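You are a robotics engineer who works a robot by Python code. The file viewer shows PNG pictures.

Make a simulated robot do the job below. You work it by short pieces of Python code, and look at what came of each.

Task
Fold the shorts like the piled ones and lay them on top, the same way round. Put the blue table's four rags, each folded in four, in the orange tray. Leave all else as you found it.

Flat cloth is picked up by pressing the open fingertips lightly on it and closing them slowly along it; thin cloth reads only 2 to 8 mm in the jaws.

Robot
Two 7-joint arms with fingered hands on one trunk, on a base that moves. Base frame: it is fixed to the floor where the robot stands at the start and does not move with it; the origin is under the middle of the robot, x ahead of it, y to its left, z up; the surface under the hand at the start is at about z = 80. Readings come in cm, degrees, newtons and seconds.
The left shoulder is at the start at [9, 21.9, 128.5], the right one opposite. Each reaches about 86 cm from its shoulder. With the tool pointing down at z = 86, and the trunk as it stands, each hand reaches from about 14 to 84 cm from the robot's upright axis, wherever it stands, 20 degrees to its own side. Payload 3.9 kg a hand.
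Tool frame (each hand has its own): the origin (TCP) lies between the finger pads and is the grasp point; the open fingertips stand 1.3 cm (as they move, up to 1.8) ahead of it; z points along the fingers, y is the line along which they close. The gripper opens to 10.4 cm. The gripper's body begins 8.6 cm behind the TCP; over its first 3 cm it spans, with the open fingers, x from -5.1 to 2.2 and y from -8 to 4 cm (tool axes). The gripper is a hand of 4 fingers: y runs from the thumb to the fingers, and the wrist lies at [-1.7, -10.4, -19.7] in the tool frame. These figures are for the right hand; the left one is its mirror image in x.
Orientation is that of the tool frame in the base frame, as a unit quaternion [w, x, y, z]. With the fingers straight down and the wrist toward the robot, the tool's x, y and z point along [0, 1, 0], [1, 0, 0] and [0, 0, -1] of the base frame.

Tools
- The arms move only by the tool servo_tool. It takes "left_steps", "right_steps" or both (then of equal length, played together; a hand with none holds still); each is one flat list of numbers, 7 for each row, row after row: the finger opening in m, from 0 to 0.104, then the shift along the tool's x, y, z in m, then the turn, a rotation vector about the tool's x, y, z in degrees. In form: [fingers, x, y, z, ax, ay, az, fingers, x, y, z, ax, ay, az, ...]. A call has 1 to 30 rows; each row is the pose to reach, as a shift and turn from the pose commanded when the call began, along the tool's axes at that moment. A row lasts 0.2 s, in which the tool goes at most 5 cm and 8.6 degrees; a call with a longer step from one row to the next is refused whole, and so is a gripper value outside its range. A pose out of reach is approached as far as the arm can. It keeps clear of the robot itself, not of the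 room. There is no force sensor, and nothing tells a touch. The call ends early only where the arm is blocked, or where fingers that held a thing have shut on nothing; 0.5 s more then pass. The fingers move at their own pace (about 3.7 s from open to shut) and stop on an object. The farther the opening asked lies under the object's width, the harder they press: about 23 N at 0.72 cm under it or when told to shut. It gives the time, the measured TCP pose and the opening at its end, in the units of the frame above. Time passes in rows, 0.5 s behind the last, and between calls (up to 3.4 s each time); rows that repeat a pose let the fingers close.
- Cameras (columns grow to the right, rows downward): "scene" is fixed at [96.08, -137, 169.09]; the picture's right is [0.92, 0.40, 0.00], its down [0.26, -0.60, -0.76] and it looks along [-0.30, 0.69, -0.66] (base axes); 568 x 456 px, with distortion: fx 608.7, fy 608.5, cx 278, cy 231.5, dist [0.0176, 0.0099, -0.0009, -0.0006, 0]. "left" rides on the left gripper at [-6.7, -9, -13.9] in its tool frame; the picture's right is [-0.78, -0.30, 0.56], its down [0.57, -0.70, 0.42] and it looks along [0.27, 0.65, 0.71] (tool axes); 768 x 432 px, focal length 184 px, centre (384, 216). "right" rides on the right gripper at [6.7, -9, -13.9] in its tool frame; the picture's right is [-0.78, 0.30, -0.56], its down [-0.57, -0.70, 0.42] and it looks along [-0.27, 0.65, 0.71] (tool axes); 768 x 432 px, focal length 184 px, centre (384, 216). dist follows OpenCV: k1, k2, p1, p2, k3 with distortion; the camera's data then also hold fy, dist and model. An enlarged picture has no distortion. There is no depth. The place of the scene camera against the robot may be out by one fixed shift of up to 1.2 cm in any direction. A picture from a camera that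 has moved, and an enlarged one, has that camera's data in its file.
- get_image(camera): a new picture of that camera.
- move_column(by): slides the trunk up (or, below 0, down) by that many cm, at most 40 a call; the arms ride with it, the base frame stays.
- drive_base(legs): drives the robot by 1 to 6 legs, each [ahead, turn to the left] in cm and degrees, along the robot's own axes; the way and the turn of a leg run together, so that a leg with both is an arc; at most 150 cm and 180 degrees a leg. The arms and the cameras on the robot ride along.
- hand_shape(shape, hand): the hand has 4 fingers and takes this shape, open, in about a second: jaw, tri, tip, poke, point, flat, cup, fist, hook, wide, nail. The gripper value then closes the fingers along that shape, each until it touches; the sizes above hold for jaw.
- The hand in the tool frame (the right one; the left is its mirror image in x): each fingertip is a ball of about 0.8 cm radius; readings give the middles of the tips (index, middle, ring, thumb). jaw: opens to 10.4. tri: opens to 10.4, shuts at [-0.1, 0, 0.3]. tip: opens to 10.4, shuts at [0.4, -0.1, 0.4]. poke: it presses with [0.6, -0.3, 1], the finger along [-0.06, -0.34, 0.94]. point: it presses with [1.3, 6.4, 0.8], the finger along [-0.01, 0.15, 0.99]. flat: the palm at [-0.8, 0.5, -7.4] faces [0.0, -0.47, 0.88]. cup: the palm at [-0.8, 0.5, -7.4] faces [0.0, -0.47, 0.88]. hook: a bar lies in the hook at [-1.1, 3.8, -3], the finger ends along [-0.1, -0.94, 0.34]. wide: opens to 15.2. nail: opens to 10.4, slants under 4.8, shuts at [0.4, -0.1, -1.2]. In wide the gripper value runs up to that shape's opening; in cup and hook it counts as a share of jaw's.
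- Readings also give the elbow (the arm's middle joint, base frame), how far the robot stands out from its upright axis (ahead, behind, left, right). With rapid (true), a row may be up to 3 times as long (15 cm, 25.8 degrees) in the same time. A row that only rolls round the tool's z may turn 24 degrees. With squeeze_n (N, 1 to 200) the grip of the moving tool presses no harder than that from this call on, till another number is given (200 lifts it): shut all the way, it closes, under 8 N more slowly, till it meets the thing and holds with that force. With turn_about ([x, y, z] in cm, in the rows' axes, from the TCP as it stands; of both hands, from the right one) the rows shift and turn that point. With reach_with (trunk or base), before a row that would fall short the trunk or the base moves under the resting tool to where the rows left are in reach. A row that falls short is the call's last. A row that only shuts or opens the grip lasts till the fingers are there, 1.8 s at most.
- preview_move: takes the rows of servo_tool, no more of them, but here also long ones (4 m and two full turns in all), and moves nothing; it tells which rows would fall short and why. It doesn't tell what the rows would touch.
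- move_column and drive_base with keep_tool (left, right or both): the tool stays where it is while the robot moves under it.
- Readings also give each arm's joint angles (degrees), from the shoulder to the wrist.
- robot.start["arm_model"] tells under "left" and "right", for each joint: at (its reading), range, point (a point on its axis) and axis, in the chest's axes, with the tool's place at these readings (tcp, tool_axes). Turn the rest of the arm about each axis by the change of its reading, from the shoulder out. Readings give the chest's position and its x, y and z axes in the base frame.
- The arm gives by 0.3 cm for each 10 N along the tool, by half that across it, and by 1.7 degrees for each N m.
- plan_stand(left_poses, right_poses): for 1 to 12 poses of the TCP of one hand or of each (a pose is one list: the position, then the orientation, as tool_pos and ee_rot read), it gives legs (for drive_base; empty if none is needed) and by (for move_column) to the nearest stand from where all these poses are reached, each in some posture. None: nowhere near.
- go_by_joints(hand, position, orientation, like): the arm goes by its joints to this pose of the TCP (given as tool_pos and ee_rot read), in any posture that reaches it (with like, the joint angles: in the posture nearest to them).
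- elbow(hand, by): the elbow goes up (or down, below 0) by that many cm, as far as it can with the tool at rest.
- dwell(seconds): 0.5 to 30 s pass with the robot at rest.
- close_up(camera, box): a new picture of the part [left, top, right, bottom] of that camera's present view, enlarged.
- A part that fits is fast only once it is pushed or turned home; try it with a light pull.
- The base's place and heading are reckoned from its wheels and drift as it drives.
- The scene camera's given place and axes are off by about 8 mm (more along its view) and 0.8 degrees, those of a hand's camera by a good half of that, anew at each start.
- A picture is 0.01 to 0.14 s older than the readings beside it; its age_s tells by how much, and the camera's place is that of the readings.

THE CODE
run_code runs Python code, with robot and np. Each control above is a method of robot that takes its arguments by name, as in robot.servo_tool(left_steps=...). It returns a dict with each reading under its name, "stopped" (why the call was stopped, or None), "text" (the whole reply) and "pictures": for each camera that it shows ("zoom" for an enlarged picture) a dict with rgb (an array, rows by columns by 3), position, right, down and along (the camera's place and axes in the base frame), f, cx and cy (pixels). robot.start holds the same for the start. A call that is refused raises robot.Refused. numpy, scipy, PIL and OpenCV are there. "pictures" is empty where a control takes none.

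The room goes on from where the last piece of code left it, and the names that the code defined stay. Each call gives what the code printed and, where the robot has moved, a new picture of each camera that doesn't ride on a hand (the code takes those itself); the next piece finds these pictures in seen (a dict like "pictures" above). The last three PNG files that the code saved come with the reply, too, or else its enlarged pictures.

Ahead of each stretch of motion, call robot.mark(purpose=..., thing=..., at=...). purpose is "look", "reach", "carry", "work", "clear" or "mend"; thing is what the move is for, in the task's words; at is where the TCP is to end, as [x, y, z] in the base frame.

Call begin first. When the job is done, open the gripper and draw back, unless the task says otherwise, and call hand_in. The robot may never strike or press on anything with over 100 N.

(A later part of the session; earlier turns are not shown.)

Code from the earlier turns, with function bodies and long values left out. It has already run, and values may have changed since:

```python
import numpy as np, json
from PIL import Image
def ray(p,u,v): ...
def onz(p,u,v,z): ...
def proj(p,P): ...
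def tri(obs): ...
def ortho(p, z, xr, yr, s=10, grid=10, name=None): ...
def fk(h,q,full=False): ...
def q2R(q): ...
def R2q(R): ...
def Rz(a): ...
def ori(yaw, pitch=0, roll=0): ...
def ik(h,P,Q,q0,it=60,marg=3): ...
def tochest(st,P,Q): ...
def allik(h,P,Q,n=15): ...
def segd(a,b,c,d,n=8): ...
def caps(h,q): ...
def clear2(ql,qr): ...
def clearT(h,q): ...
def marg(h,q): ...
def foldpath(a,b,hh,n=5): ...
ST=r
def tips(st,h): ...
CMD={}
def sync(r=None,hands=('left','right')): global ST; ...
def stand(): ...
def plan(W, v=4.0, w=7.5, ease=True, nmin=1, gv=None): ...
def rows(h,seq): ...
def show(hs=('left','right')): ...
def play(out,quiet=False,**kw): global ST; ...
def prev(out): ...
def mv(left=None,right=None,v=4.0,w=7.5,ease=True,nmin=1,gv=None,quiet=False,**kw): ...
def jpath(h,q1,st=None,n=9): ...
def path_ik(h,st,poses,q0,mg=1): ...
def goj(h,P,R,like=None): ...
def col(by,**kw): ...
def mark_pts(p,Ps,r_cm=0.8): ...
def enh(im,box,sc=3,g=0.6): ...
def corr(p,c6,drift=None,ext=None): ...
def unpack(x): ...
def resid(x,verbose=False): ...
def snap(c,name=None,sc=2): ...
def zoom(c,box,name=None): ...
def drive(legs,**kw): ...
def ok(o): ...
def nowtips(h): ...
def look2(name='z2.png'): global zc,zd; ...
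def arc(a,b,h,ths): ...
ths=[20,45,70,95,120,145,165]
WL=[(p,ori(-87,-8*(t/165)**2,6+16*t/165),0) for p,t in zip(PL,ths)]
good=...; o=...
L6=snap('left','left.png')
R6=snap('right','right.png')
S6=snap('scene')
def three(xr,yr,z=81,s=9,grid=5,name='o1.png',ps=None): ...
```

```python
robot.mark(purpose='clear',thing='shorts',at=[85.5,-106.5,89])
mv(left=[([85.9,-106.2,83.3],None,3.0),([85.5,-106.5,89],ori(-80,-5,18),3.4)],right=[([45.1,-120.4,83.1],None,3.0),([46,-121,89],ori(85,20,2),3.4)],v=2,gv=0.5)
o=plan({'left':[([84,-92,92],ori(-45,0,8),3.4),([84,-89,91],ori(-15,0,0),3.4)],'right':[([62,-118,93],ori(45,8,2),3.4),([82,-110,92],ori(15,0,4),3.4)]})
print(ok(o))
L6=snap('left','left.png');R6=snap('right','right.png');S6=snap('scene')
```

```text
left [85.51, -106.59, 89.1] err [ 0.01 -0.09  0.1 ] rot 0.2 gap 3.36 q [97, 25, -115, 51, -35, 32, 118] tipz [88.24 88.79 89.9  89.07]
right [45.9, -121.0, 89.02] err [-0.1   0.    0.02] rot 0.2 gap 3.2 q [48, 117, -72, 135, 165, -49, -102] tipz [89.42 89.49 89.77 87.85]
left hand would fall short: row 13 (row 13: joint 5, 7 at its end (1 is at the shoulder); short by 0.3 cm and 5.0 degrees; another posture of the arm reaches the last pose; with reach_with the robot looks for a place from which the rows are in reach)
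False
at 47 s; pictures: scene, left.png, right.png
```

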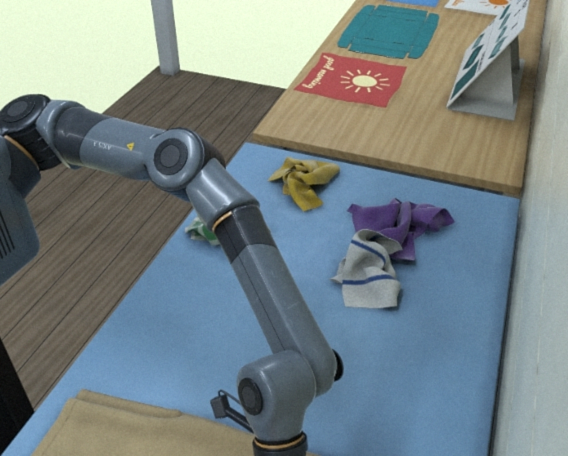

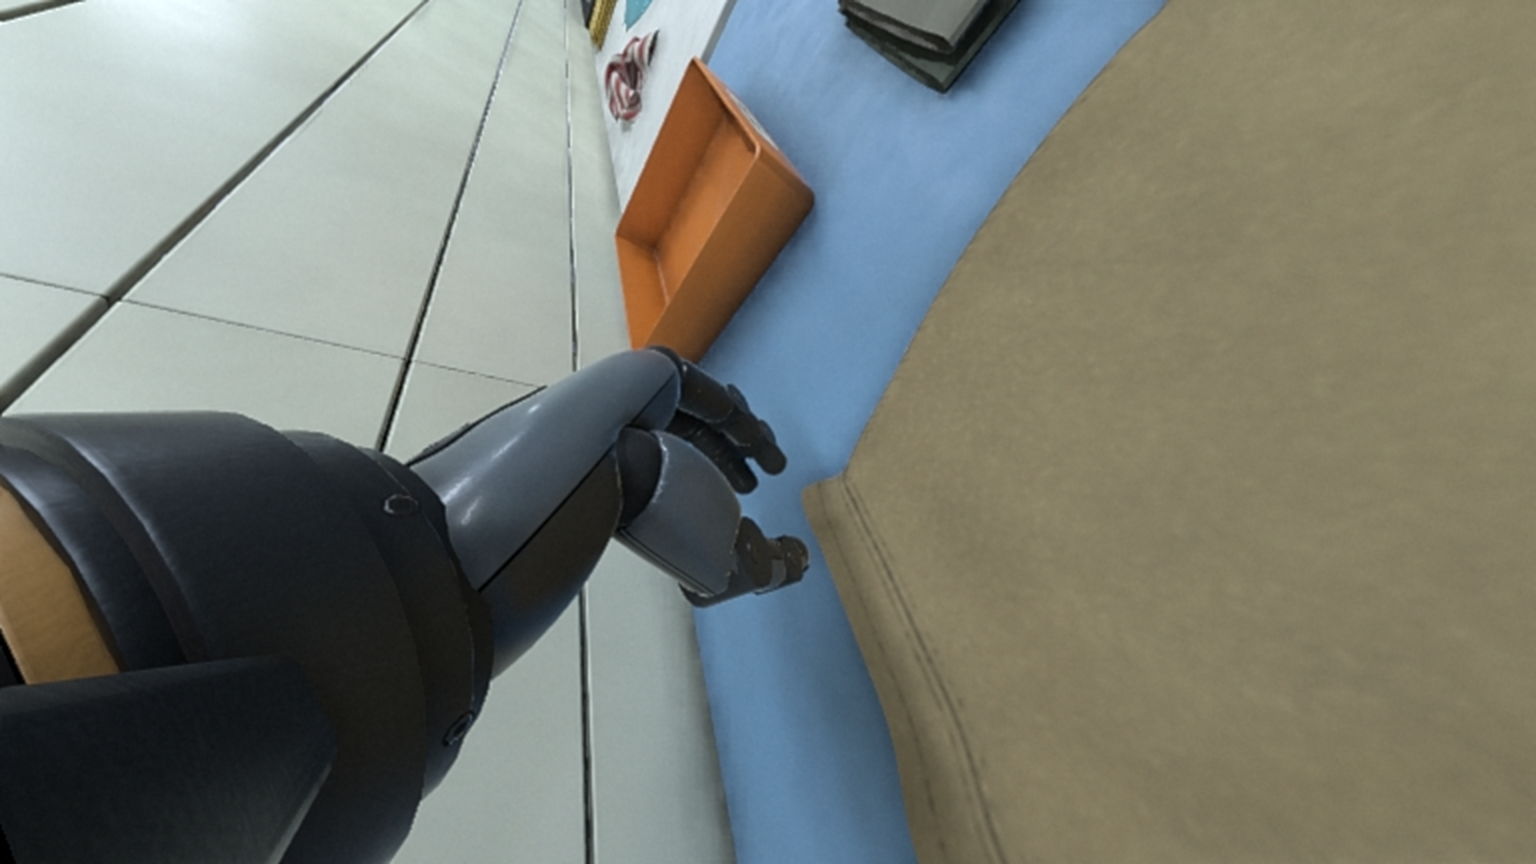

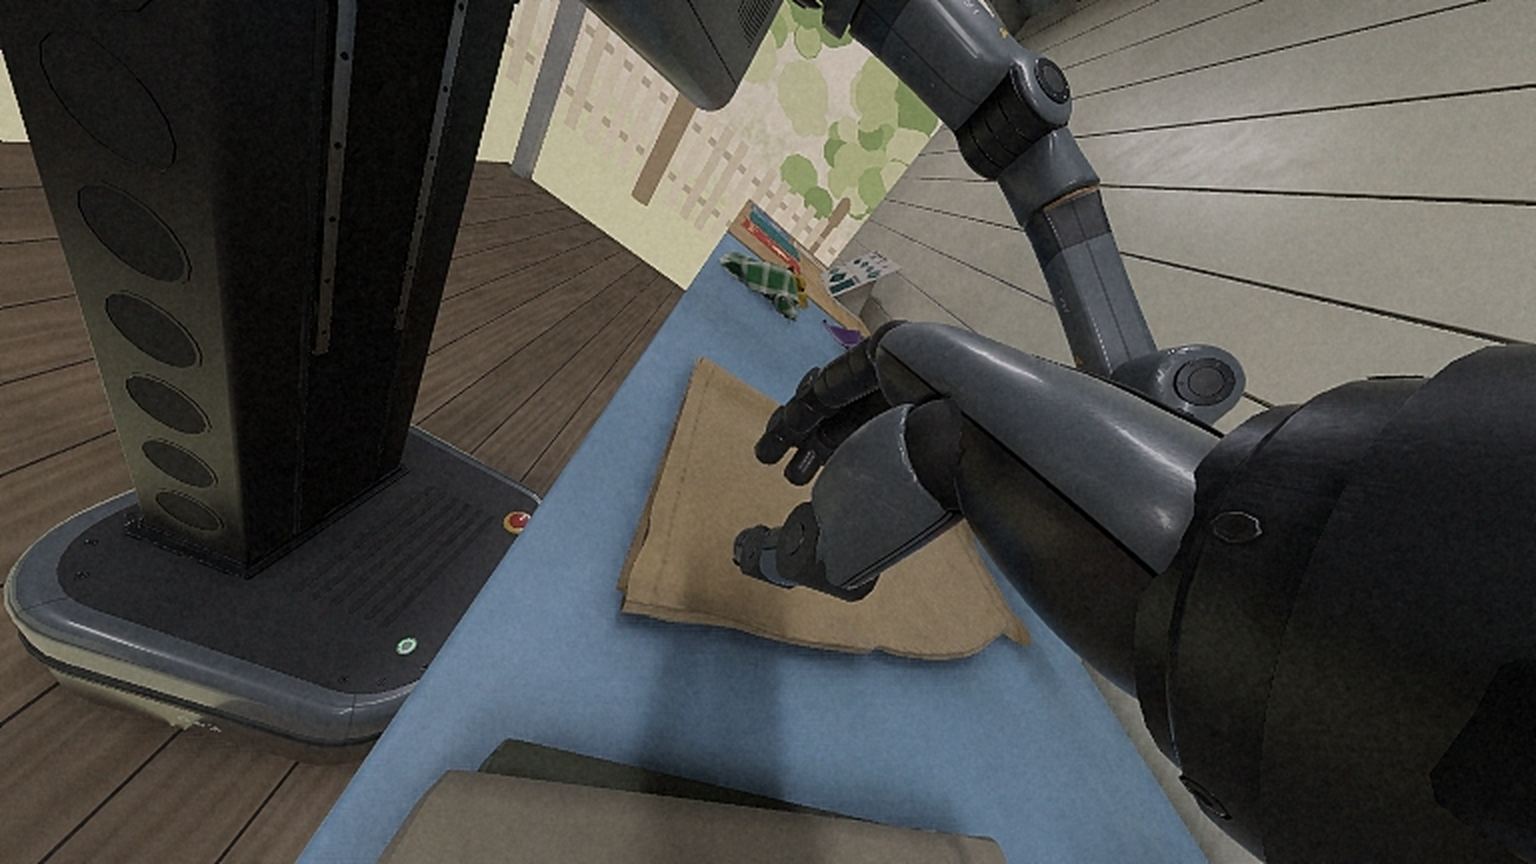

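```python
def zpath(h,hd2,zc2,yawoff=14,pt=20):
    s=1 if h=='left' else -1; y0=-92.8 if s>0 else -106; y1=-130.3 if s>0 else -143.5
    st0=stand(); st1=(st0[0],st0[1],st0[2],zc2); st2=(st0[0],st0[1],hd2,zc2)
    O=lambda p:ori(3-s*yawoff,p,3)
    seq=[(st0,[87.5,y0,81.7],O(0)),(st0,[80,y0,95],O(pt/2)),(st0,[68,y0,108],O(pt)),(st0,[58,y0,118],O(pt)),(st1,[58,y0,133],O(pt))]
    for t in [0.33,0.66]: seq.append(((st0[0],st0[1],st0[2]+(hd2-st0[2])*t,zc2),[59,y0+(y1-y0)*t,133],O(pt)))
    seq+=[(st2,[61,y1,131],O(pt)),(st2,[52,y1,120],O(pt)),(st2,[44,y1,109],O(pt/2)),(st2,[54,y1,98],O(0)),(st2,[64.5,y1,86.5],O(-10))]
    return seq
res={}
for hd2 in [-35,-45]:
  for h in ['left','right']:
    for s in [[60,40,-80,60,30,-40,60],[50,30,-60,60,20,-50,20]]:
        q=s;o=[]
        for st,P,R_ in zpath(h,hd2,130):
            q,e=ik(h,*tochest(st,P,R_),q,marg=2); o.append((q,e))
        res[h,hd2]=o
        print(h,hd2,'maxerr %.1f'%max(e for q,e in o),'marg',[int(marg(h,q)) for q,e in o],'j2',[int(q[1]) for q,e in o]); print('   ',o[0][0].round(0),o[4][0].round(0),o[9][0].round(0),o[-1][0].round(0))
  print([round(clear2(a[0],b[0]),1) for a,b in zip(res['left',hd2],res['right',hd2])])
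ql,e=ik('left',*tochest(stand(),[85,-90,91],ori(-11,0,3)),res['left',-45][0][0]);print(ql,e);jpath('left',ql)
```

```text
left -35 maxerr 9.1 marg [59, 31, 2, 2, 2, 2, 11, 16, 17, 23, 35, 38] j2 [37, 54, 60, 35, 35, 54, 50, 40, 27, 13, 21, 22]
    [ 64.  37. -75.  79.  40. -56.  60.] [  65.   35.  -22.  142.   50. -113.   73.] [ 120.   14. -101.  115.   80.  -92.  147.] [  81.   23. -109.   81.   58.  -64.  115.]
left -35 maxerr 9.1 marg [47, 33, 4, 2, 2, 2, 11, 16, 17, 23, 35, 38] j2 [24, 36, 41, 35, 35, 54, 50, 40, 27, 13, 21, 22]
    [ 48.  25. -49.  75.  25. -66.  43.] [  65.   35.  -22.  142.   51. -113.   74.] [ 120.   14. -101.  115.   80.  -92.  147.] [  81.   23. -109.   81.   58.  -64.  115.]
right -35 maxerr 8.0 marg [60, 32, 2, 2, 2, 2, 16, 32, 23, 16, 38, 47] j2 [37, 58, 68, 20, 20, 26, 40, 42, 49, 54, 47, 24]
    [ 66.  38. -76.  75.  55. -44.  44.] [  54.   20.   -9.  142.   44. -113.   47.] [  5.  55.   3. 128.  81. -73. -16.] [ 48.  25. -45.  59.  64. -60. -23.]
right -35 maxerr 7.7 marg [49, 35, 3, 2, 2, 2, 16, 32, 23, 16, 38, 47] j2 [26, 40, 50, 21, 21, 26, 40, 42, 49, 54, 47, 24]
    [ 50.  26. -47.  72.  40. -57.  28.] [  54.   21.   -9.  142.   45. -113.   48.] [  5.  55.   3. 128.  81. -73. -16.] [ 48.  25. -45.  59.  64. -60. -23.]
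[np.float64(-0.4), np.float64(0.7), np.float64(1.6), np.float64(-1.5), np.float64(-1.6), np.float64(1.6), np.float64(1.6), np.float64(1.6), np.float64(1.6), np.float64(0.7), np.float64(-0.4), np.float64(-1.6)]
left -45 maxerr 9.1 marg [59, 31, 2, 2, 2, 2, 9, 13, 15, 19, 28, 37] j2 [37, 54, 60, 35, 35, 60, 58, 53, 37, 23, 33, 38]
    [ 64.  37. -75.  79.  40. -56.  60.] [  65.   35.  -22.  142.   50. -113.   73.] [ 120.   23. -104.  123.   82.  -92.  153.] [  78.   38. -109.   93.   54.  -65.  122.]
left -45 maxerr 9.1 marg [47, 33, 4, 2, 2, 2, 9, 13, 15, 19, 28, 37] j2 [24, 36, 41, 35, 35, 60, 58, 53, 37, 23, 33, 38]
    [ 48.  25. -49.  75.  25. -66.  43.] [  65.   35.  -22.  142.   51. -113.   74.] [ 120.   23. -104.  123.   82.  -92.  153.] [  78.   38. -109.   93.   54.  -65.  122.]
right -45 maxerr 8.0 marg [60, 32, 2, 2, 2, 2, 20, 39, 31, 22, 48, 27] j2 [37, 58, 68, 20, 20, 40, 45, 36, 46, 55, 39, 5]
    [ 66.  38. -76.  75.  55. -44.  44.] [  54.   20.   -9.  142.   44. -113.   47.] [ 24.  55. -17. 121.  82. -68. -15.] [ 64.   5. -53.  30.  75. -55. -36.]
right -45 maxerr 7.7 marg [49, 35, 3, 2, 2, 2, 20, 39, 31, 22, 48, 27] j2 [26, 40, 50, 21, 21, 41, 45, 36, 47, 55, 39, 5]
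    [ 50.  26. -47.  72.  40. -57.  28.] [  54.   21.   -9.  142.   45. -113.   48.] [ 24.  55. -17. 121.  82. -68. -15.] [ 64.   5. -53.  30.  75. -55. -36.]
[np.float64(-0.4), np.float64(0.7), np.float64(1.6), np.float64(-1.5), np.float64(-1.6), np.float64(2.3), np.float64(1.6), np.float64(1.6), np.float64(1.6), np.float64(0.7), np.float64(-0.4), np.float64(-1.6)]
[ 49.3884436   34.22137933 -43.50454855  92.3799414   31.65481083
 -77.99252621  43.26886035] 0.0014078036336503809
[  86. -107.   89.] [ 56. -76. 120.] [ 0.3  0.2 -0.9]
[  85. -113.   91.] [ 56. -75. 117.] [ 0.4 -0.1 -0.9]
[  86. -116.   94.] [ 56. -74. 115.] [ 0.4 -0.3 -0.9]
[  89. -115.   97.] [ 55. -72. 112.] [ 0.5 -0.3 -0.8]
[  91. -112.   98.] [ 55. -71. 110.] [ 0.6 -0.3 -0.8]
[  92. -107.   98.] [ 54. -69. 108.] [ 0.5 -0.2 -0.8]
[  92. -101.   96.] [ 53. -68. 106.] [ 0.4 -0.1 -0.9]
[ 89. -95.  93.] [ 51. -66. 104.] [ 0.2  0.  -1. ]
[ 85. -90.  91.] [ 50. -65. 102.] [ 0.   0.1 -1. ]
at 47 s; pictures: none, as the robot has not moved
```

```python
robot.mark(purpose='reach',thing='shorts',at=[86,-91,89])
RL=ori(-16,0,4);RR=ori(22,0,4)
ql,e=ik('left',*tochest(stand(),[86,-91,89],RL),[70,45,-85,80,40,-52,70]);print(ql.round(0),e)
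goj('left',[86,-91,89],RL,ql)
robot.mark(purpose='reach',thing='shorts',at=[86.5,-108,89])
o=plan({'right':[([62,-118,92],ori(55,8,2),3.4),([86.5,-108,89],RR,3.4)]})
if ok(o): play(o)
L6=snap('left','left.png');R6=snap('right','right.png');S6=snap('scene')
three((60,100),(-122,-82),z=81.3,s=12)
```

```text
[ 74.  49. -81.  92.  51. -56.  58.] 0.0004438677472503347
left [85.96, -90.97, 88.96] err [0. 0. 0.] rot 0.0 gap 3.36 q [71, 49, -78, 92, 50, -57, 57] tipz [88.52 88.59 89.2  88.69]
right [86.49, -108.02, 89.1] err [-0.01 -0.02  0.1 ] rot 0.1 gap 3.2 q [73, 48, -76, 85, 68, -46, 35] tipz [88.74 88.65 88.86 88.8 ]
at 53 s; pictures: scene, left.png, right.png, o1.png
```

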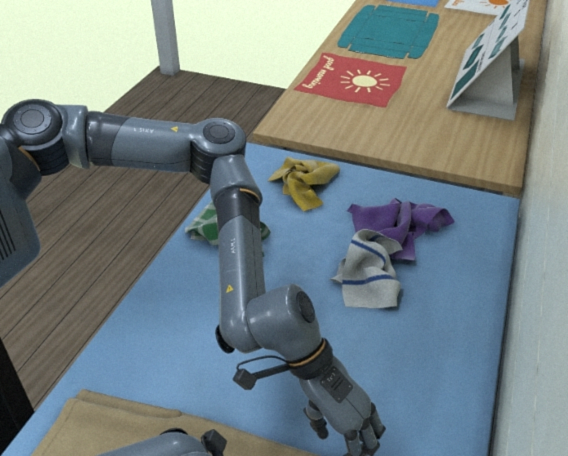

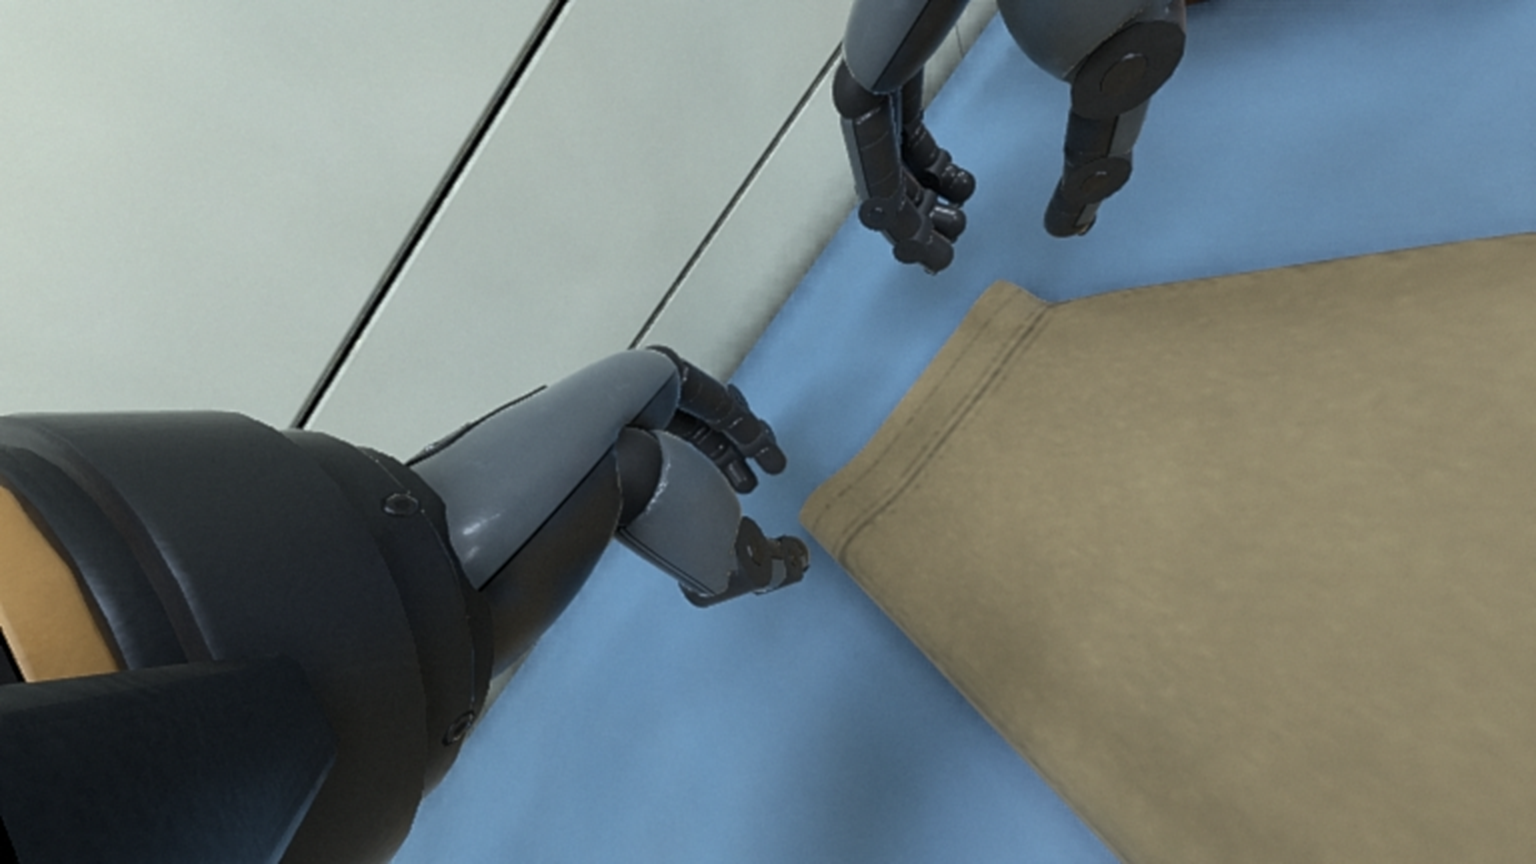

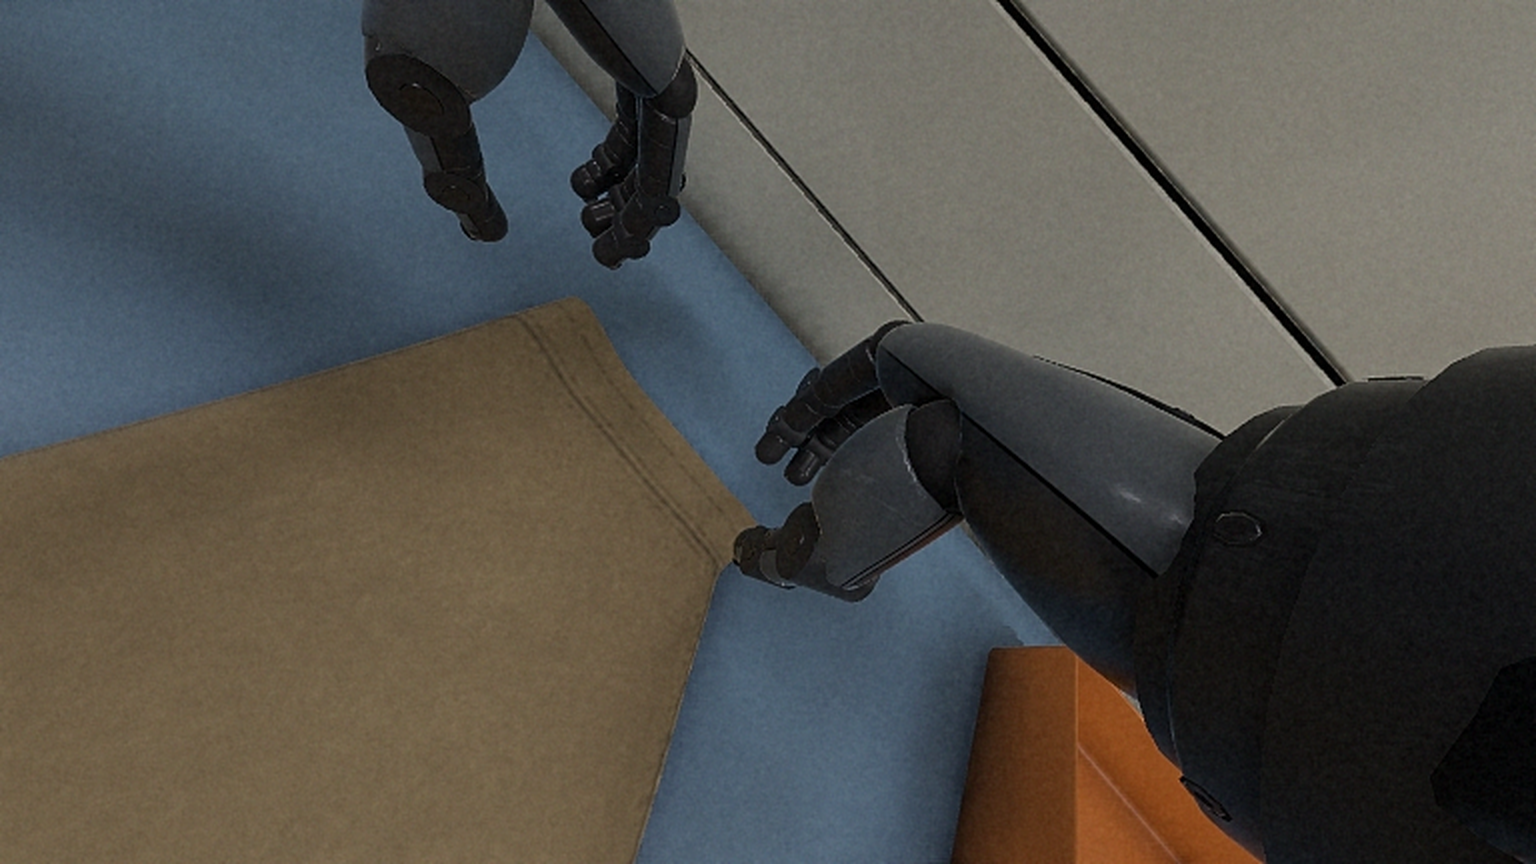

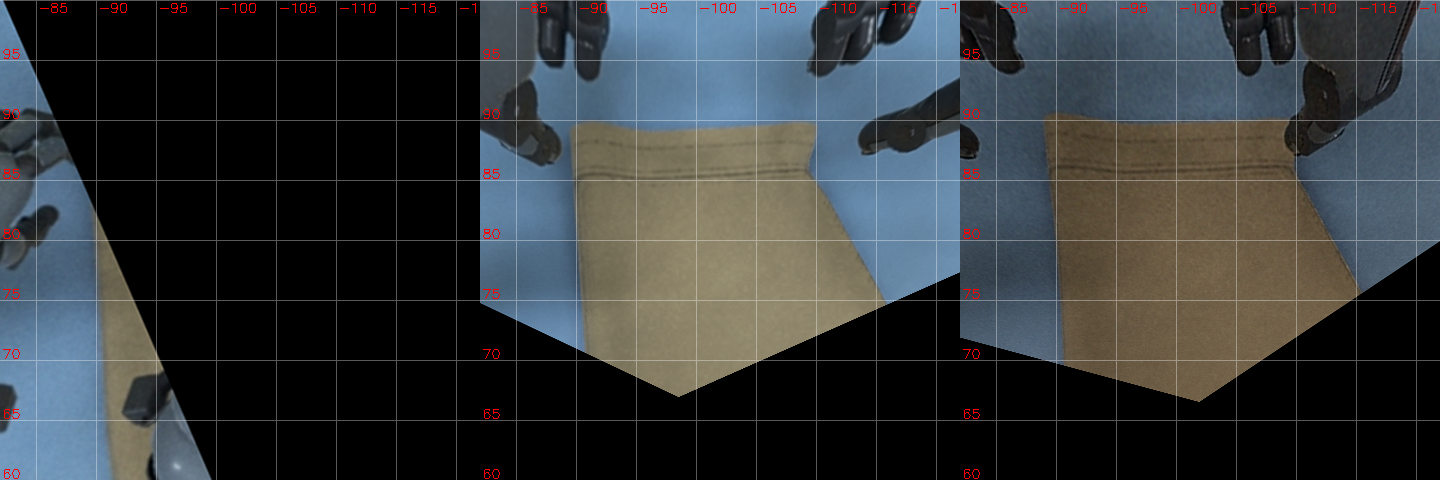

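```python
robot.mark(purpose='reach',thing='shorts',at=[86.2,-92.3,81.4])
RL=ori(-16,-5,4);RR=ori(22,-5,4)
pl=np.array([88.0,-92.8,81.5]);pr=np.array([88.3,-105.2,81.5])
def hor(v): v=np.array([v[0],v[1],0.]); return v/np.linalg.norm(v)
o=plan({'left':[(pl+[0,0,3],RL,4),(pl,None,4)],'right':[(pr+[0,0,3],RR,4),(pr,None,4)]},v=[2,0.8])
if ok(o):
    play(o); look2('z1.png')
    mv(left=[(pl-1.9*hor(RL[:,1])-[0,0,.15],None,0),(None,None,0)],right=[(pr-1.9*hor(RR[:,1])-[0,0,.15],None,0),(None,None,0)],v=0.25,gv=0.4,ease=False)
    print(ST['left_fingertips'],ST['right_fingertips'])
    L6=snap('left');R6=snap('right')
    def cross(name='z3.png',r=7):
        ims=[]
        for c,o_ in [('left','right'),('right','left')]:
            p=snap(c); P=CMD[o_][0]; u,v=proj(p,P); d=(P-p['position'])@p['along']; w=max(20,p['f']*r/d)
            ims.append(zoom(c,[max(0,u-w*1.6),max(0,v-w),min(768,u+w*1.6),min(432,v+w)])['rgb'])
        Image.fromarray((255*(np.hstack(ims)/255)**0.7).astype(np.uint8)).save(name)
    look2(); cross()
```

```text
left [88.02, -92.84, 81.68] err [ 0.02 -0.04  0.18] rot 0.2 gap 4.0 q [70, 36, -80, 74, 53, -54, 51] tipz [80.95 81.06 81.6  81.58]
right [88.32, -105.25, 81.82] err [ 0.02 -0.05  0.32] rot 0.4 gap 3.92 q [71, 34, -78, 66, 71, -45, 29] tipz [81.24 81.12 81.43 81.7 ]
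left [86.23, -92.4, 81.63] err [ 0.06 -0.12  0.28] rot 0.2 gap 0.8 q [70, 40, -82, 80, 52, -54, 54] tipz [81.06 81.27 81.83 81.76]
right [86.59, -105.84, 81.72] err [0.05 0.07 0.37] rot 0.4 gap 0.56 q [70, 38, -78, 73, 68, -45, 33] tipz [81.32 81.28 81.34 81.79]
[[-0.79, 1.26, 0.41], [1.0, 1.13, 0.34], [2.99, 0.7, -0.05], [-0.13, -0.25, -0.12]] [[0.8, 1.04, 0.37], [-1.03, 1.11, 0.28], [-2.96, 0.56, 0.13], [0.08, -0.26, -0.04]]
at 58 s; pictures: scene, z1.png, z2.png, z3.png
```

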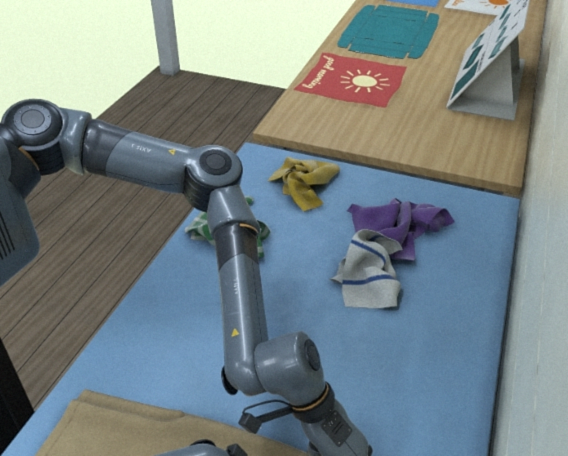

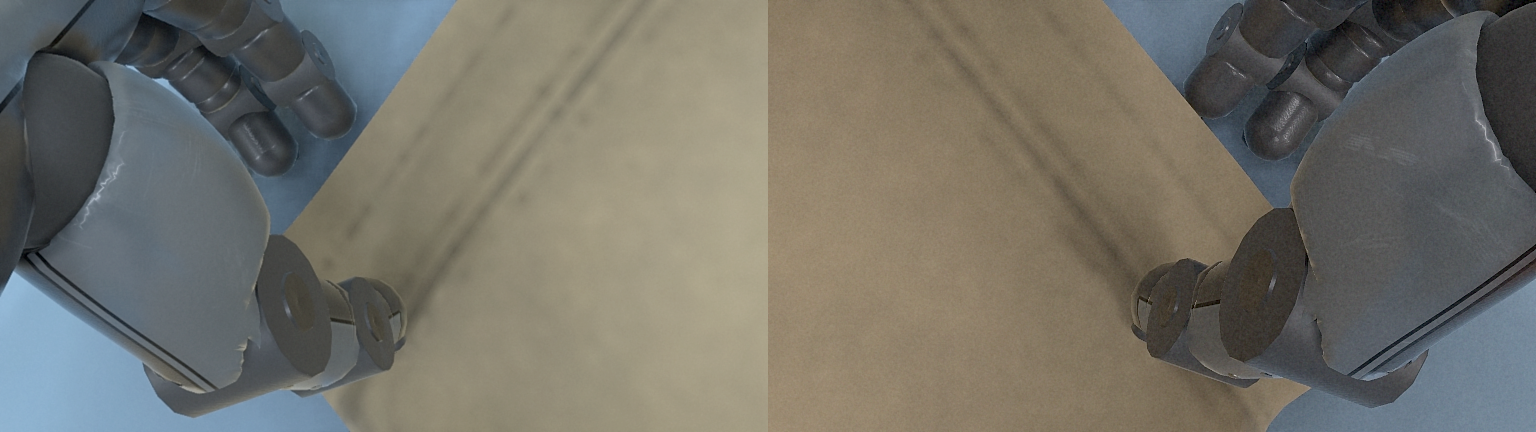

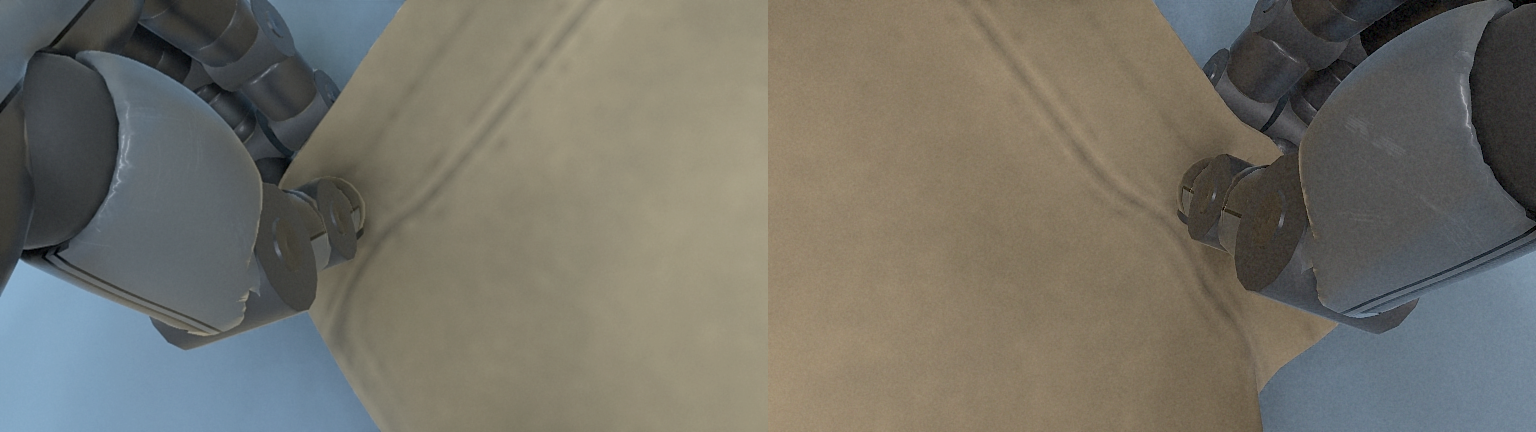

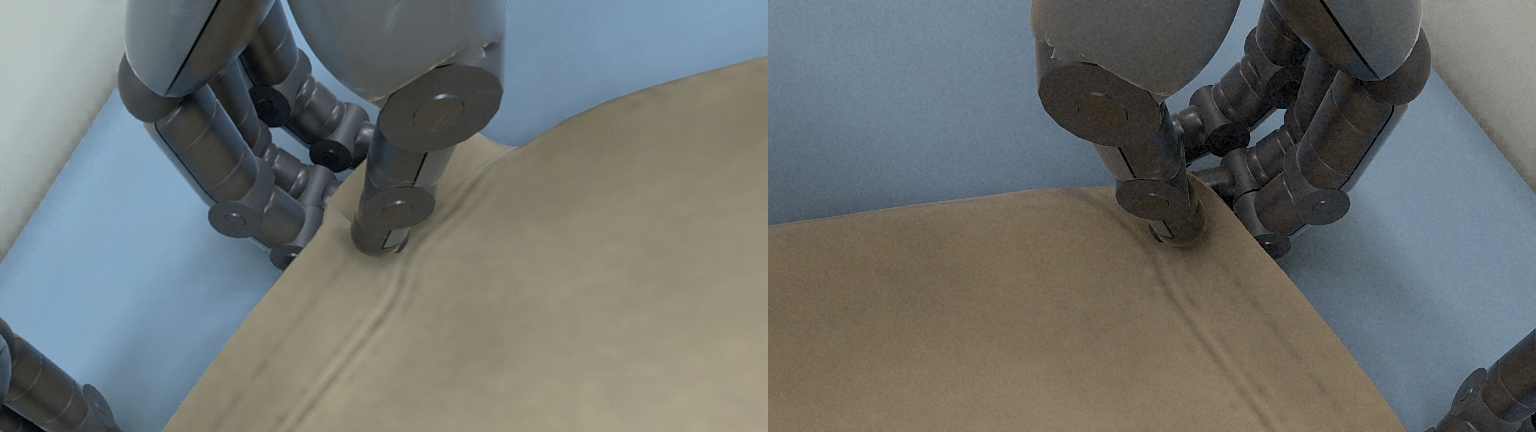

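```python
robot.mark(purpose='carry',thing='shorts',at=[62,-92.4,116])
dl=np.array([86.2,-92.35,81.65]);dr=np.array([86.55,-105.9,81.65])
def both(d,R1=None,R2=None,g=0): return (dl+d,R1,g),(dr+d,R2,g)
ws=[both(np.array([-2,0,6.])),both(np.array([-9,0,17.]),ori(-16,0,4),ori(22,0,4)),both(np.array([-17,0,28.]),ori(-16,4,4),ori(22,4,4))]
o=plan({'left':[w[0] for w in ws],'right':[w[1] for w in ws]},v=2.8)
if ok(o): play(o)
L6=snap('left','left.png');R6=snap('right','right.png');S6=snap('scene')
```

```text
left [69.19, -92.57, 109.64] err [-0.01 -0.22 -0.01] rot 0.4 gap 0.72 q [84, 69, -61, 132, 66, -83, 70] tipz [109.26 109.45 109.84 109.73]
right [69.49, -105.9, 109.62] err [-0.06  0.   -0.03] rot 0.1 gap 0.24 q [83, 76, -61, 130, 77, -64, 55] tipz [109.32 109.28 109.32 109.6 ]
at 63 s; pictures: scene, left.png, right.png
```

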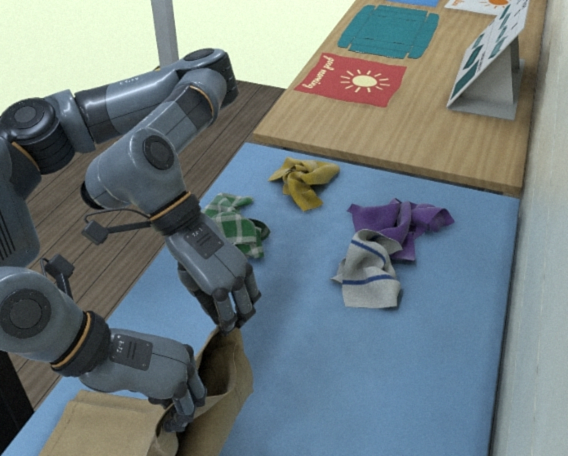

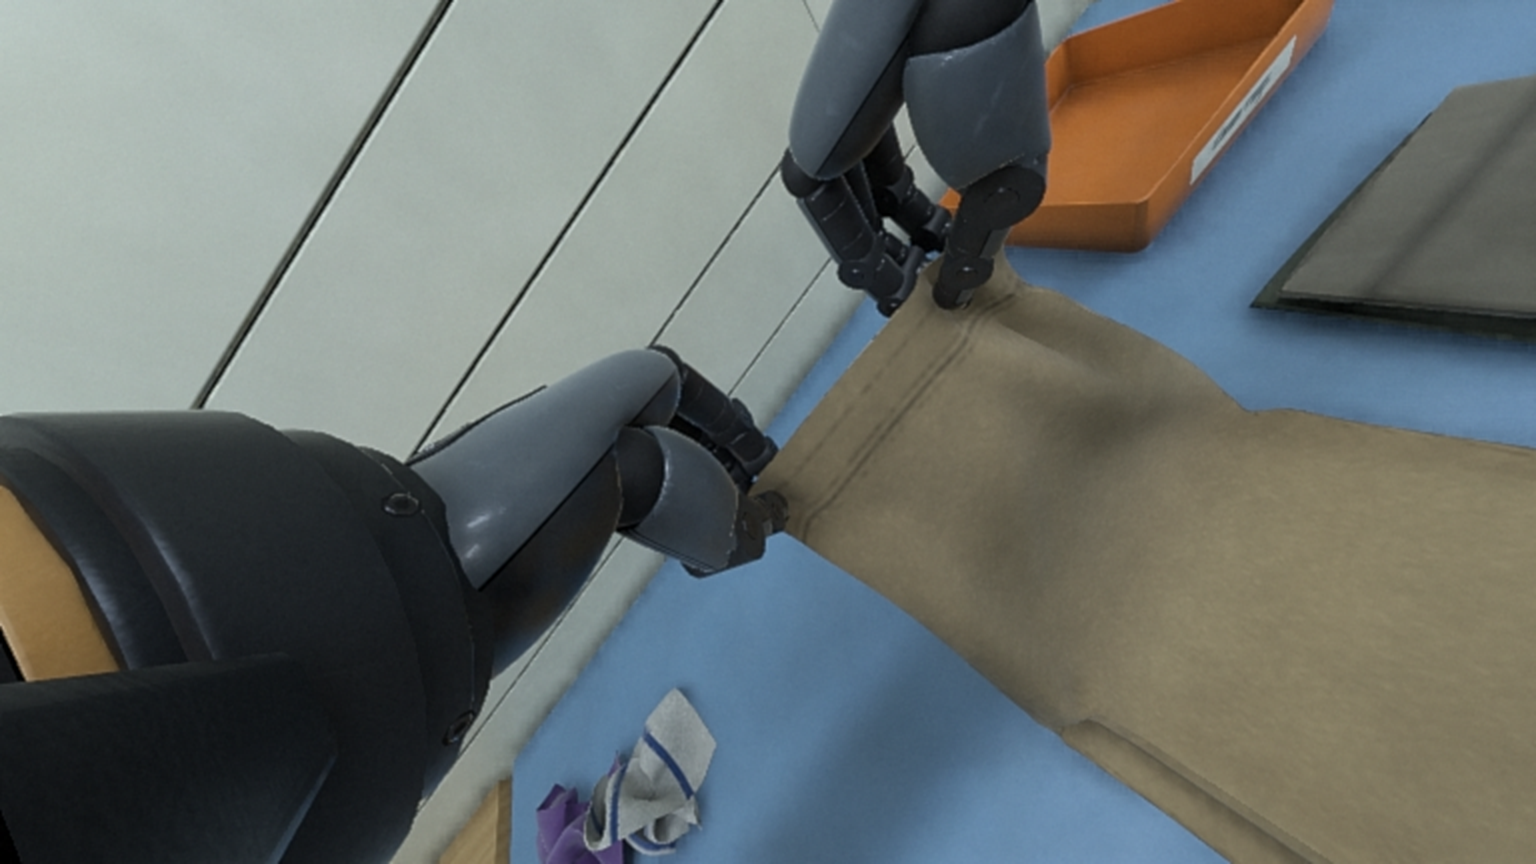

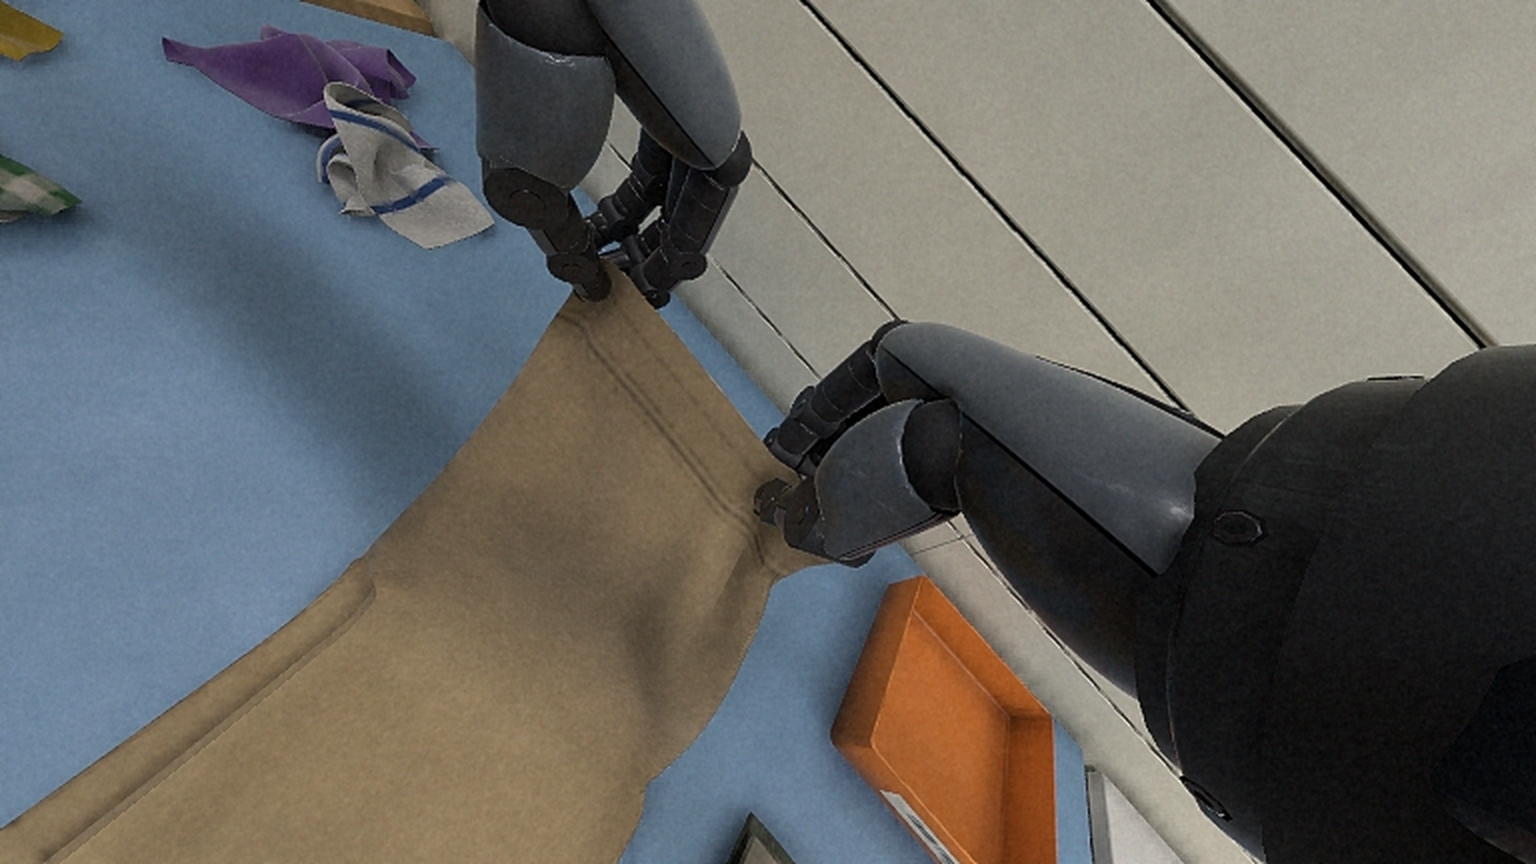

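```python
z=zoom('scene',[110,300,290,456]); Image.fromarray(enh(z['rgb'],[0,0,568,453],2,0.7)).save('z1.png'); cross()
```

```text
at 63 s; pictures: z1.png, z3.png
```

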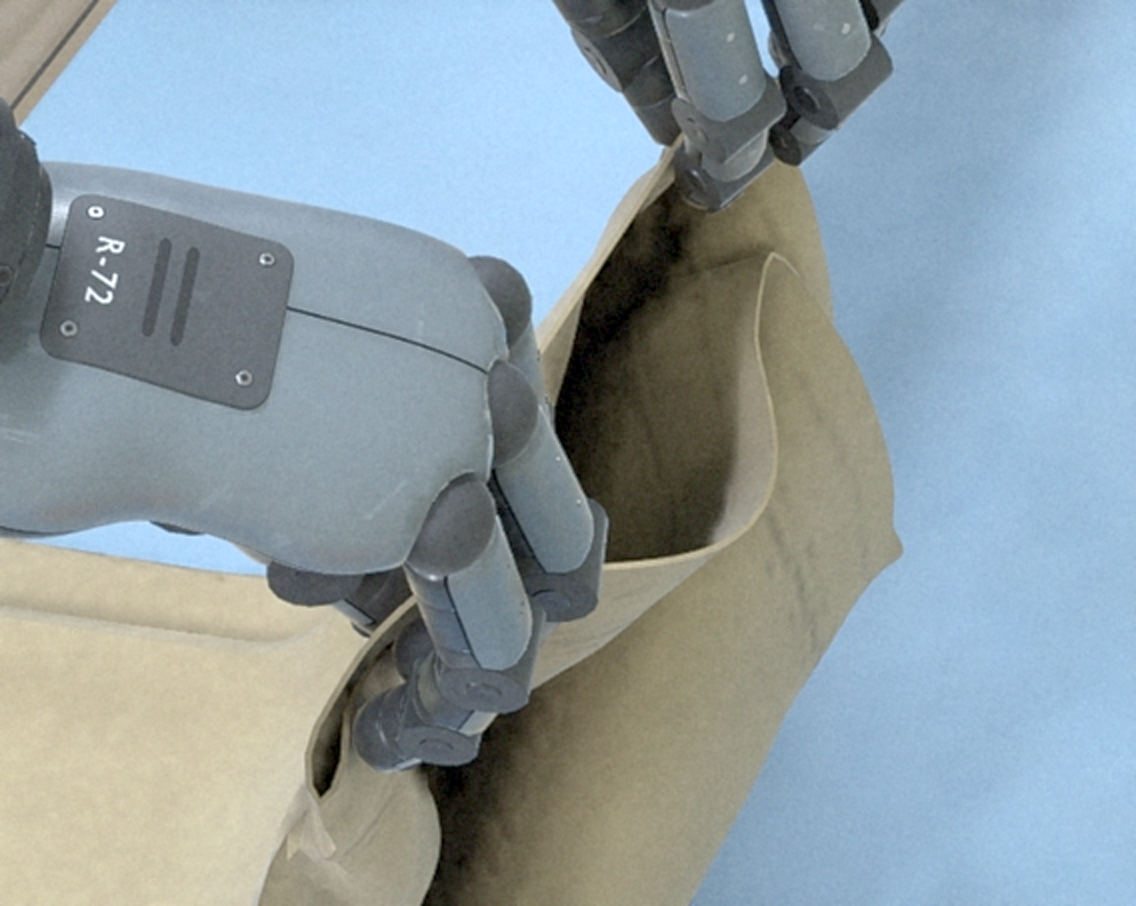

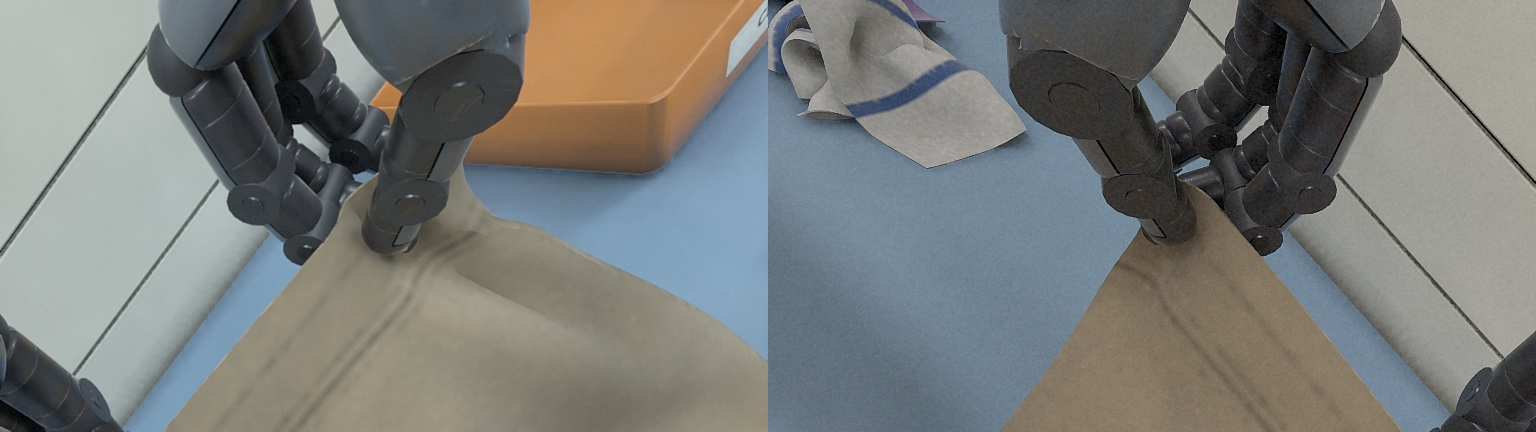

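```python
o_,d_=ray(z,900/2,550/2)
for zz in range(90,112,2):
    P=o_+d_*(zz-o_[2])/d_[2]; print(P.round(1),np.linalg.norm(P-CMD['left'][0]).round(1),np.linalg.norm(P-[42.6,-122.4,80.8]).round(1))
for uv in [(805,170),(835,330),(890,480),(770,255),(770,490),(700,900)]:
    print(uv,[onz(z,uv[0]/2,uv[1]/2,zz).round(1) for zz in (108,100,92)])
z2=zoom('scene',[180,330,280,456]); Image.fromarray(enh(z2['rgb'],[0,0,568,453],2,0.7)).save('z1.png')
```

```text
[ 72.1 -88.8  90. ] 20.2 45.6
[ 72.8 -90.1  92. ] 18.1 45.6
[ 73.4 -91.3  94. ] 16.2 45.7
[ 74.  -92.5  96. ] 14.5 45.9
[ 74.7 -93.8  98. ] 12.9 46.3
[ 75.3 -95.  100. ] 11.7 46.8
[ 75.9 -96.2 102. ] 10.9 47.4
[ 76.5 -97.5 104. ] 10.6 48.1
[ 77.2 -98.7 106. ] 10.8 48.9
[ 77.8 -99.9 108. ] 11.6 49.8
[  78.4 -101.2  110. ] 12.8 50.9
(805, 170) [array([ 71.6, -91.7, 108. ]), array([ 68.3, -85.7, 100. ]), array([ 64.9, -79.7,  92. ])]
(835, 330) [array([ 74.2, -95.5, 108. ]), array([ 71.2, -90. , 100. ]), array([ 68.2, -84.4,  92. ])]
(890, 480) [array([ 76.9, -98.5, 108. ]), array([ 74.3, -93.4, 100. ]), array([ 71.6, -88.2,  92. ])]
(770, 255) [array([ 72. , -94.2, 108. ]), array([ 68.7, -88.5, 100. ]), array([ 65.4, -82.8,  92. ])]
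(770, 490) [array([ 74.7, -99.7, 108. ]), array([ 71.8, -94.7, 100. ]), array([ 68.9, -89.8,  92. ])]
(700, 900) [array([  77.6, -108.4,  108. ]), array([  75.1, -104.5,  100. ]), array([  72.5, -100.7,   92. ])]
at 63 s; pictures: z1.png
```

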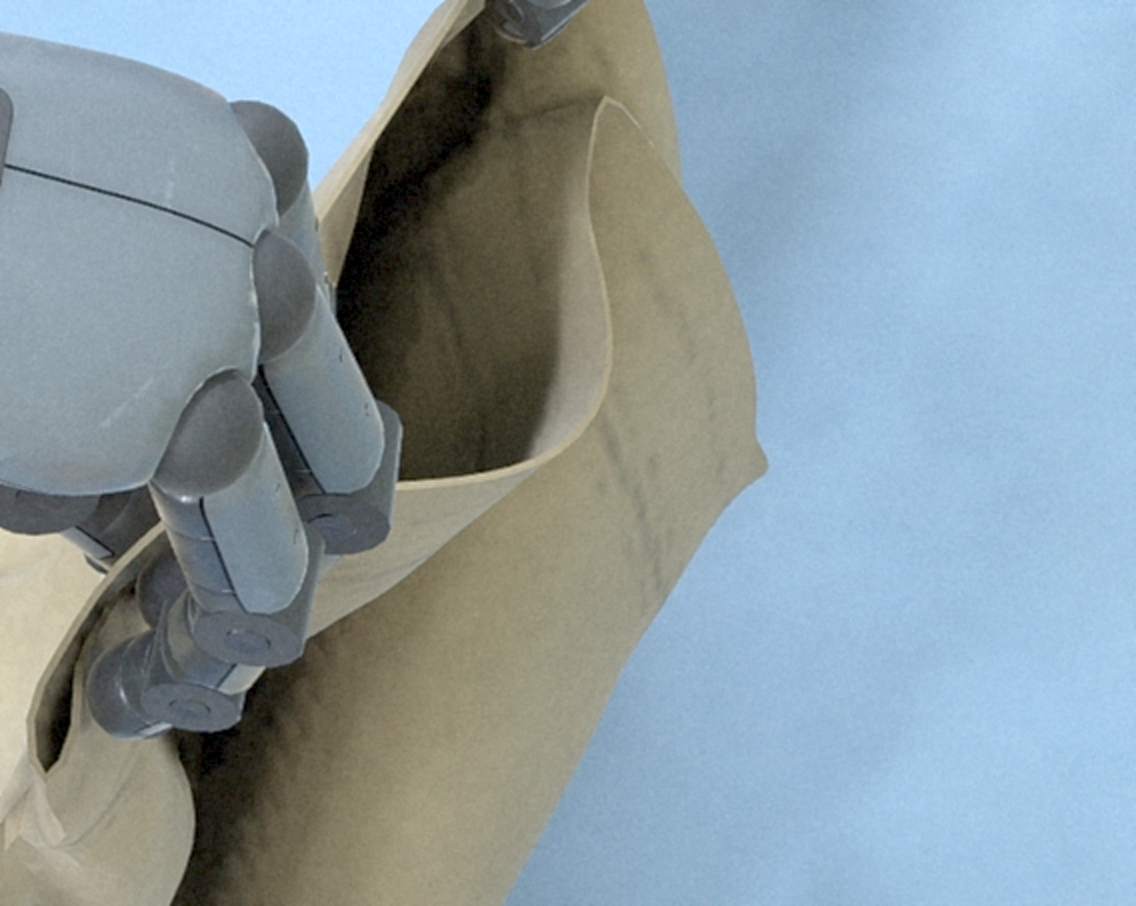

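```python
robot.mark(purpose='mend',thing='shorts',at=[86.5,-90.5,83])
ws=[both(np.array([-12.5,-6.5,26.])),both(np.array([-5.5,-9,18.5]),ori(-16,0,4),ori(22,0,4)),both(np.array([-1.5,-5.5,11.5])),both(np.array([0.5,0,5.]),ori(-16,-8,4),ori(22,-8,4)),both(np.array([0.8,2,1.6]),ori(-16,-12,4),ori(22,-12,4))]
o=plan({'left':[w[0] for w in ws],'right':[w[1] for w in ws]},v=2.2)
if ok(o): play(o)
L6=snap('left','left.png');R6=snap('right','right.png');S6=snap('scene')
three((35,100),(-130,-75),z=81.3,s=9)
```

```text
left [87.01, -90.41, 83.29] err [ 0.01 -0.06  0.04] rot 0.2 gap 0.4 q [74, 38, -81, 74, 65, -59, 44] tipz [82.52 82.83 83.28 83.39]
right [87.29, -103.92, 83.26] err [-0.06 -0.02  0.01] rot 0.2 gap 0.24 q [75, 29, -77, 61, 78, -54, 25] tipz [82.69 82.7  82.87 83.31]
at 68 s; pictures: scene, left.png, right.png, o1.png
```

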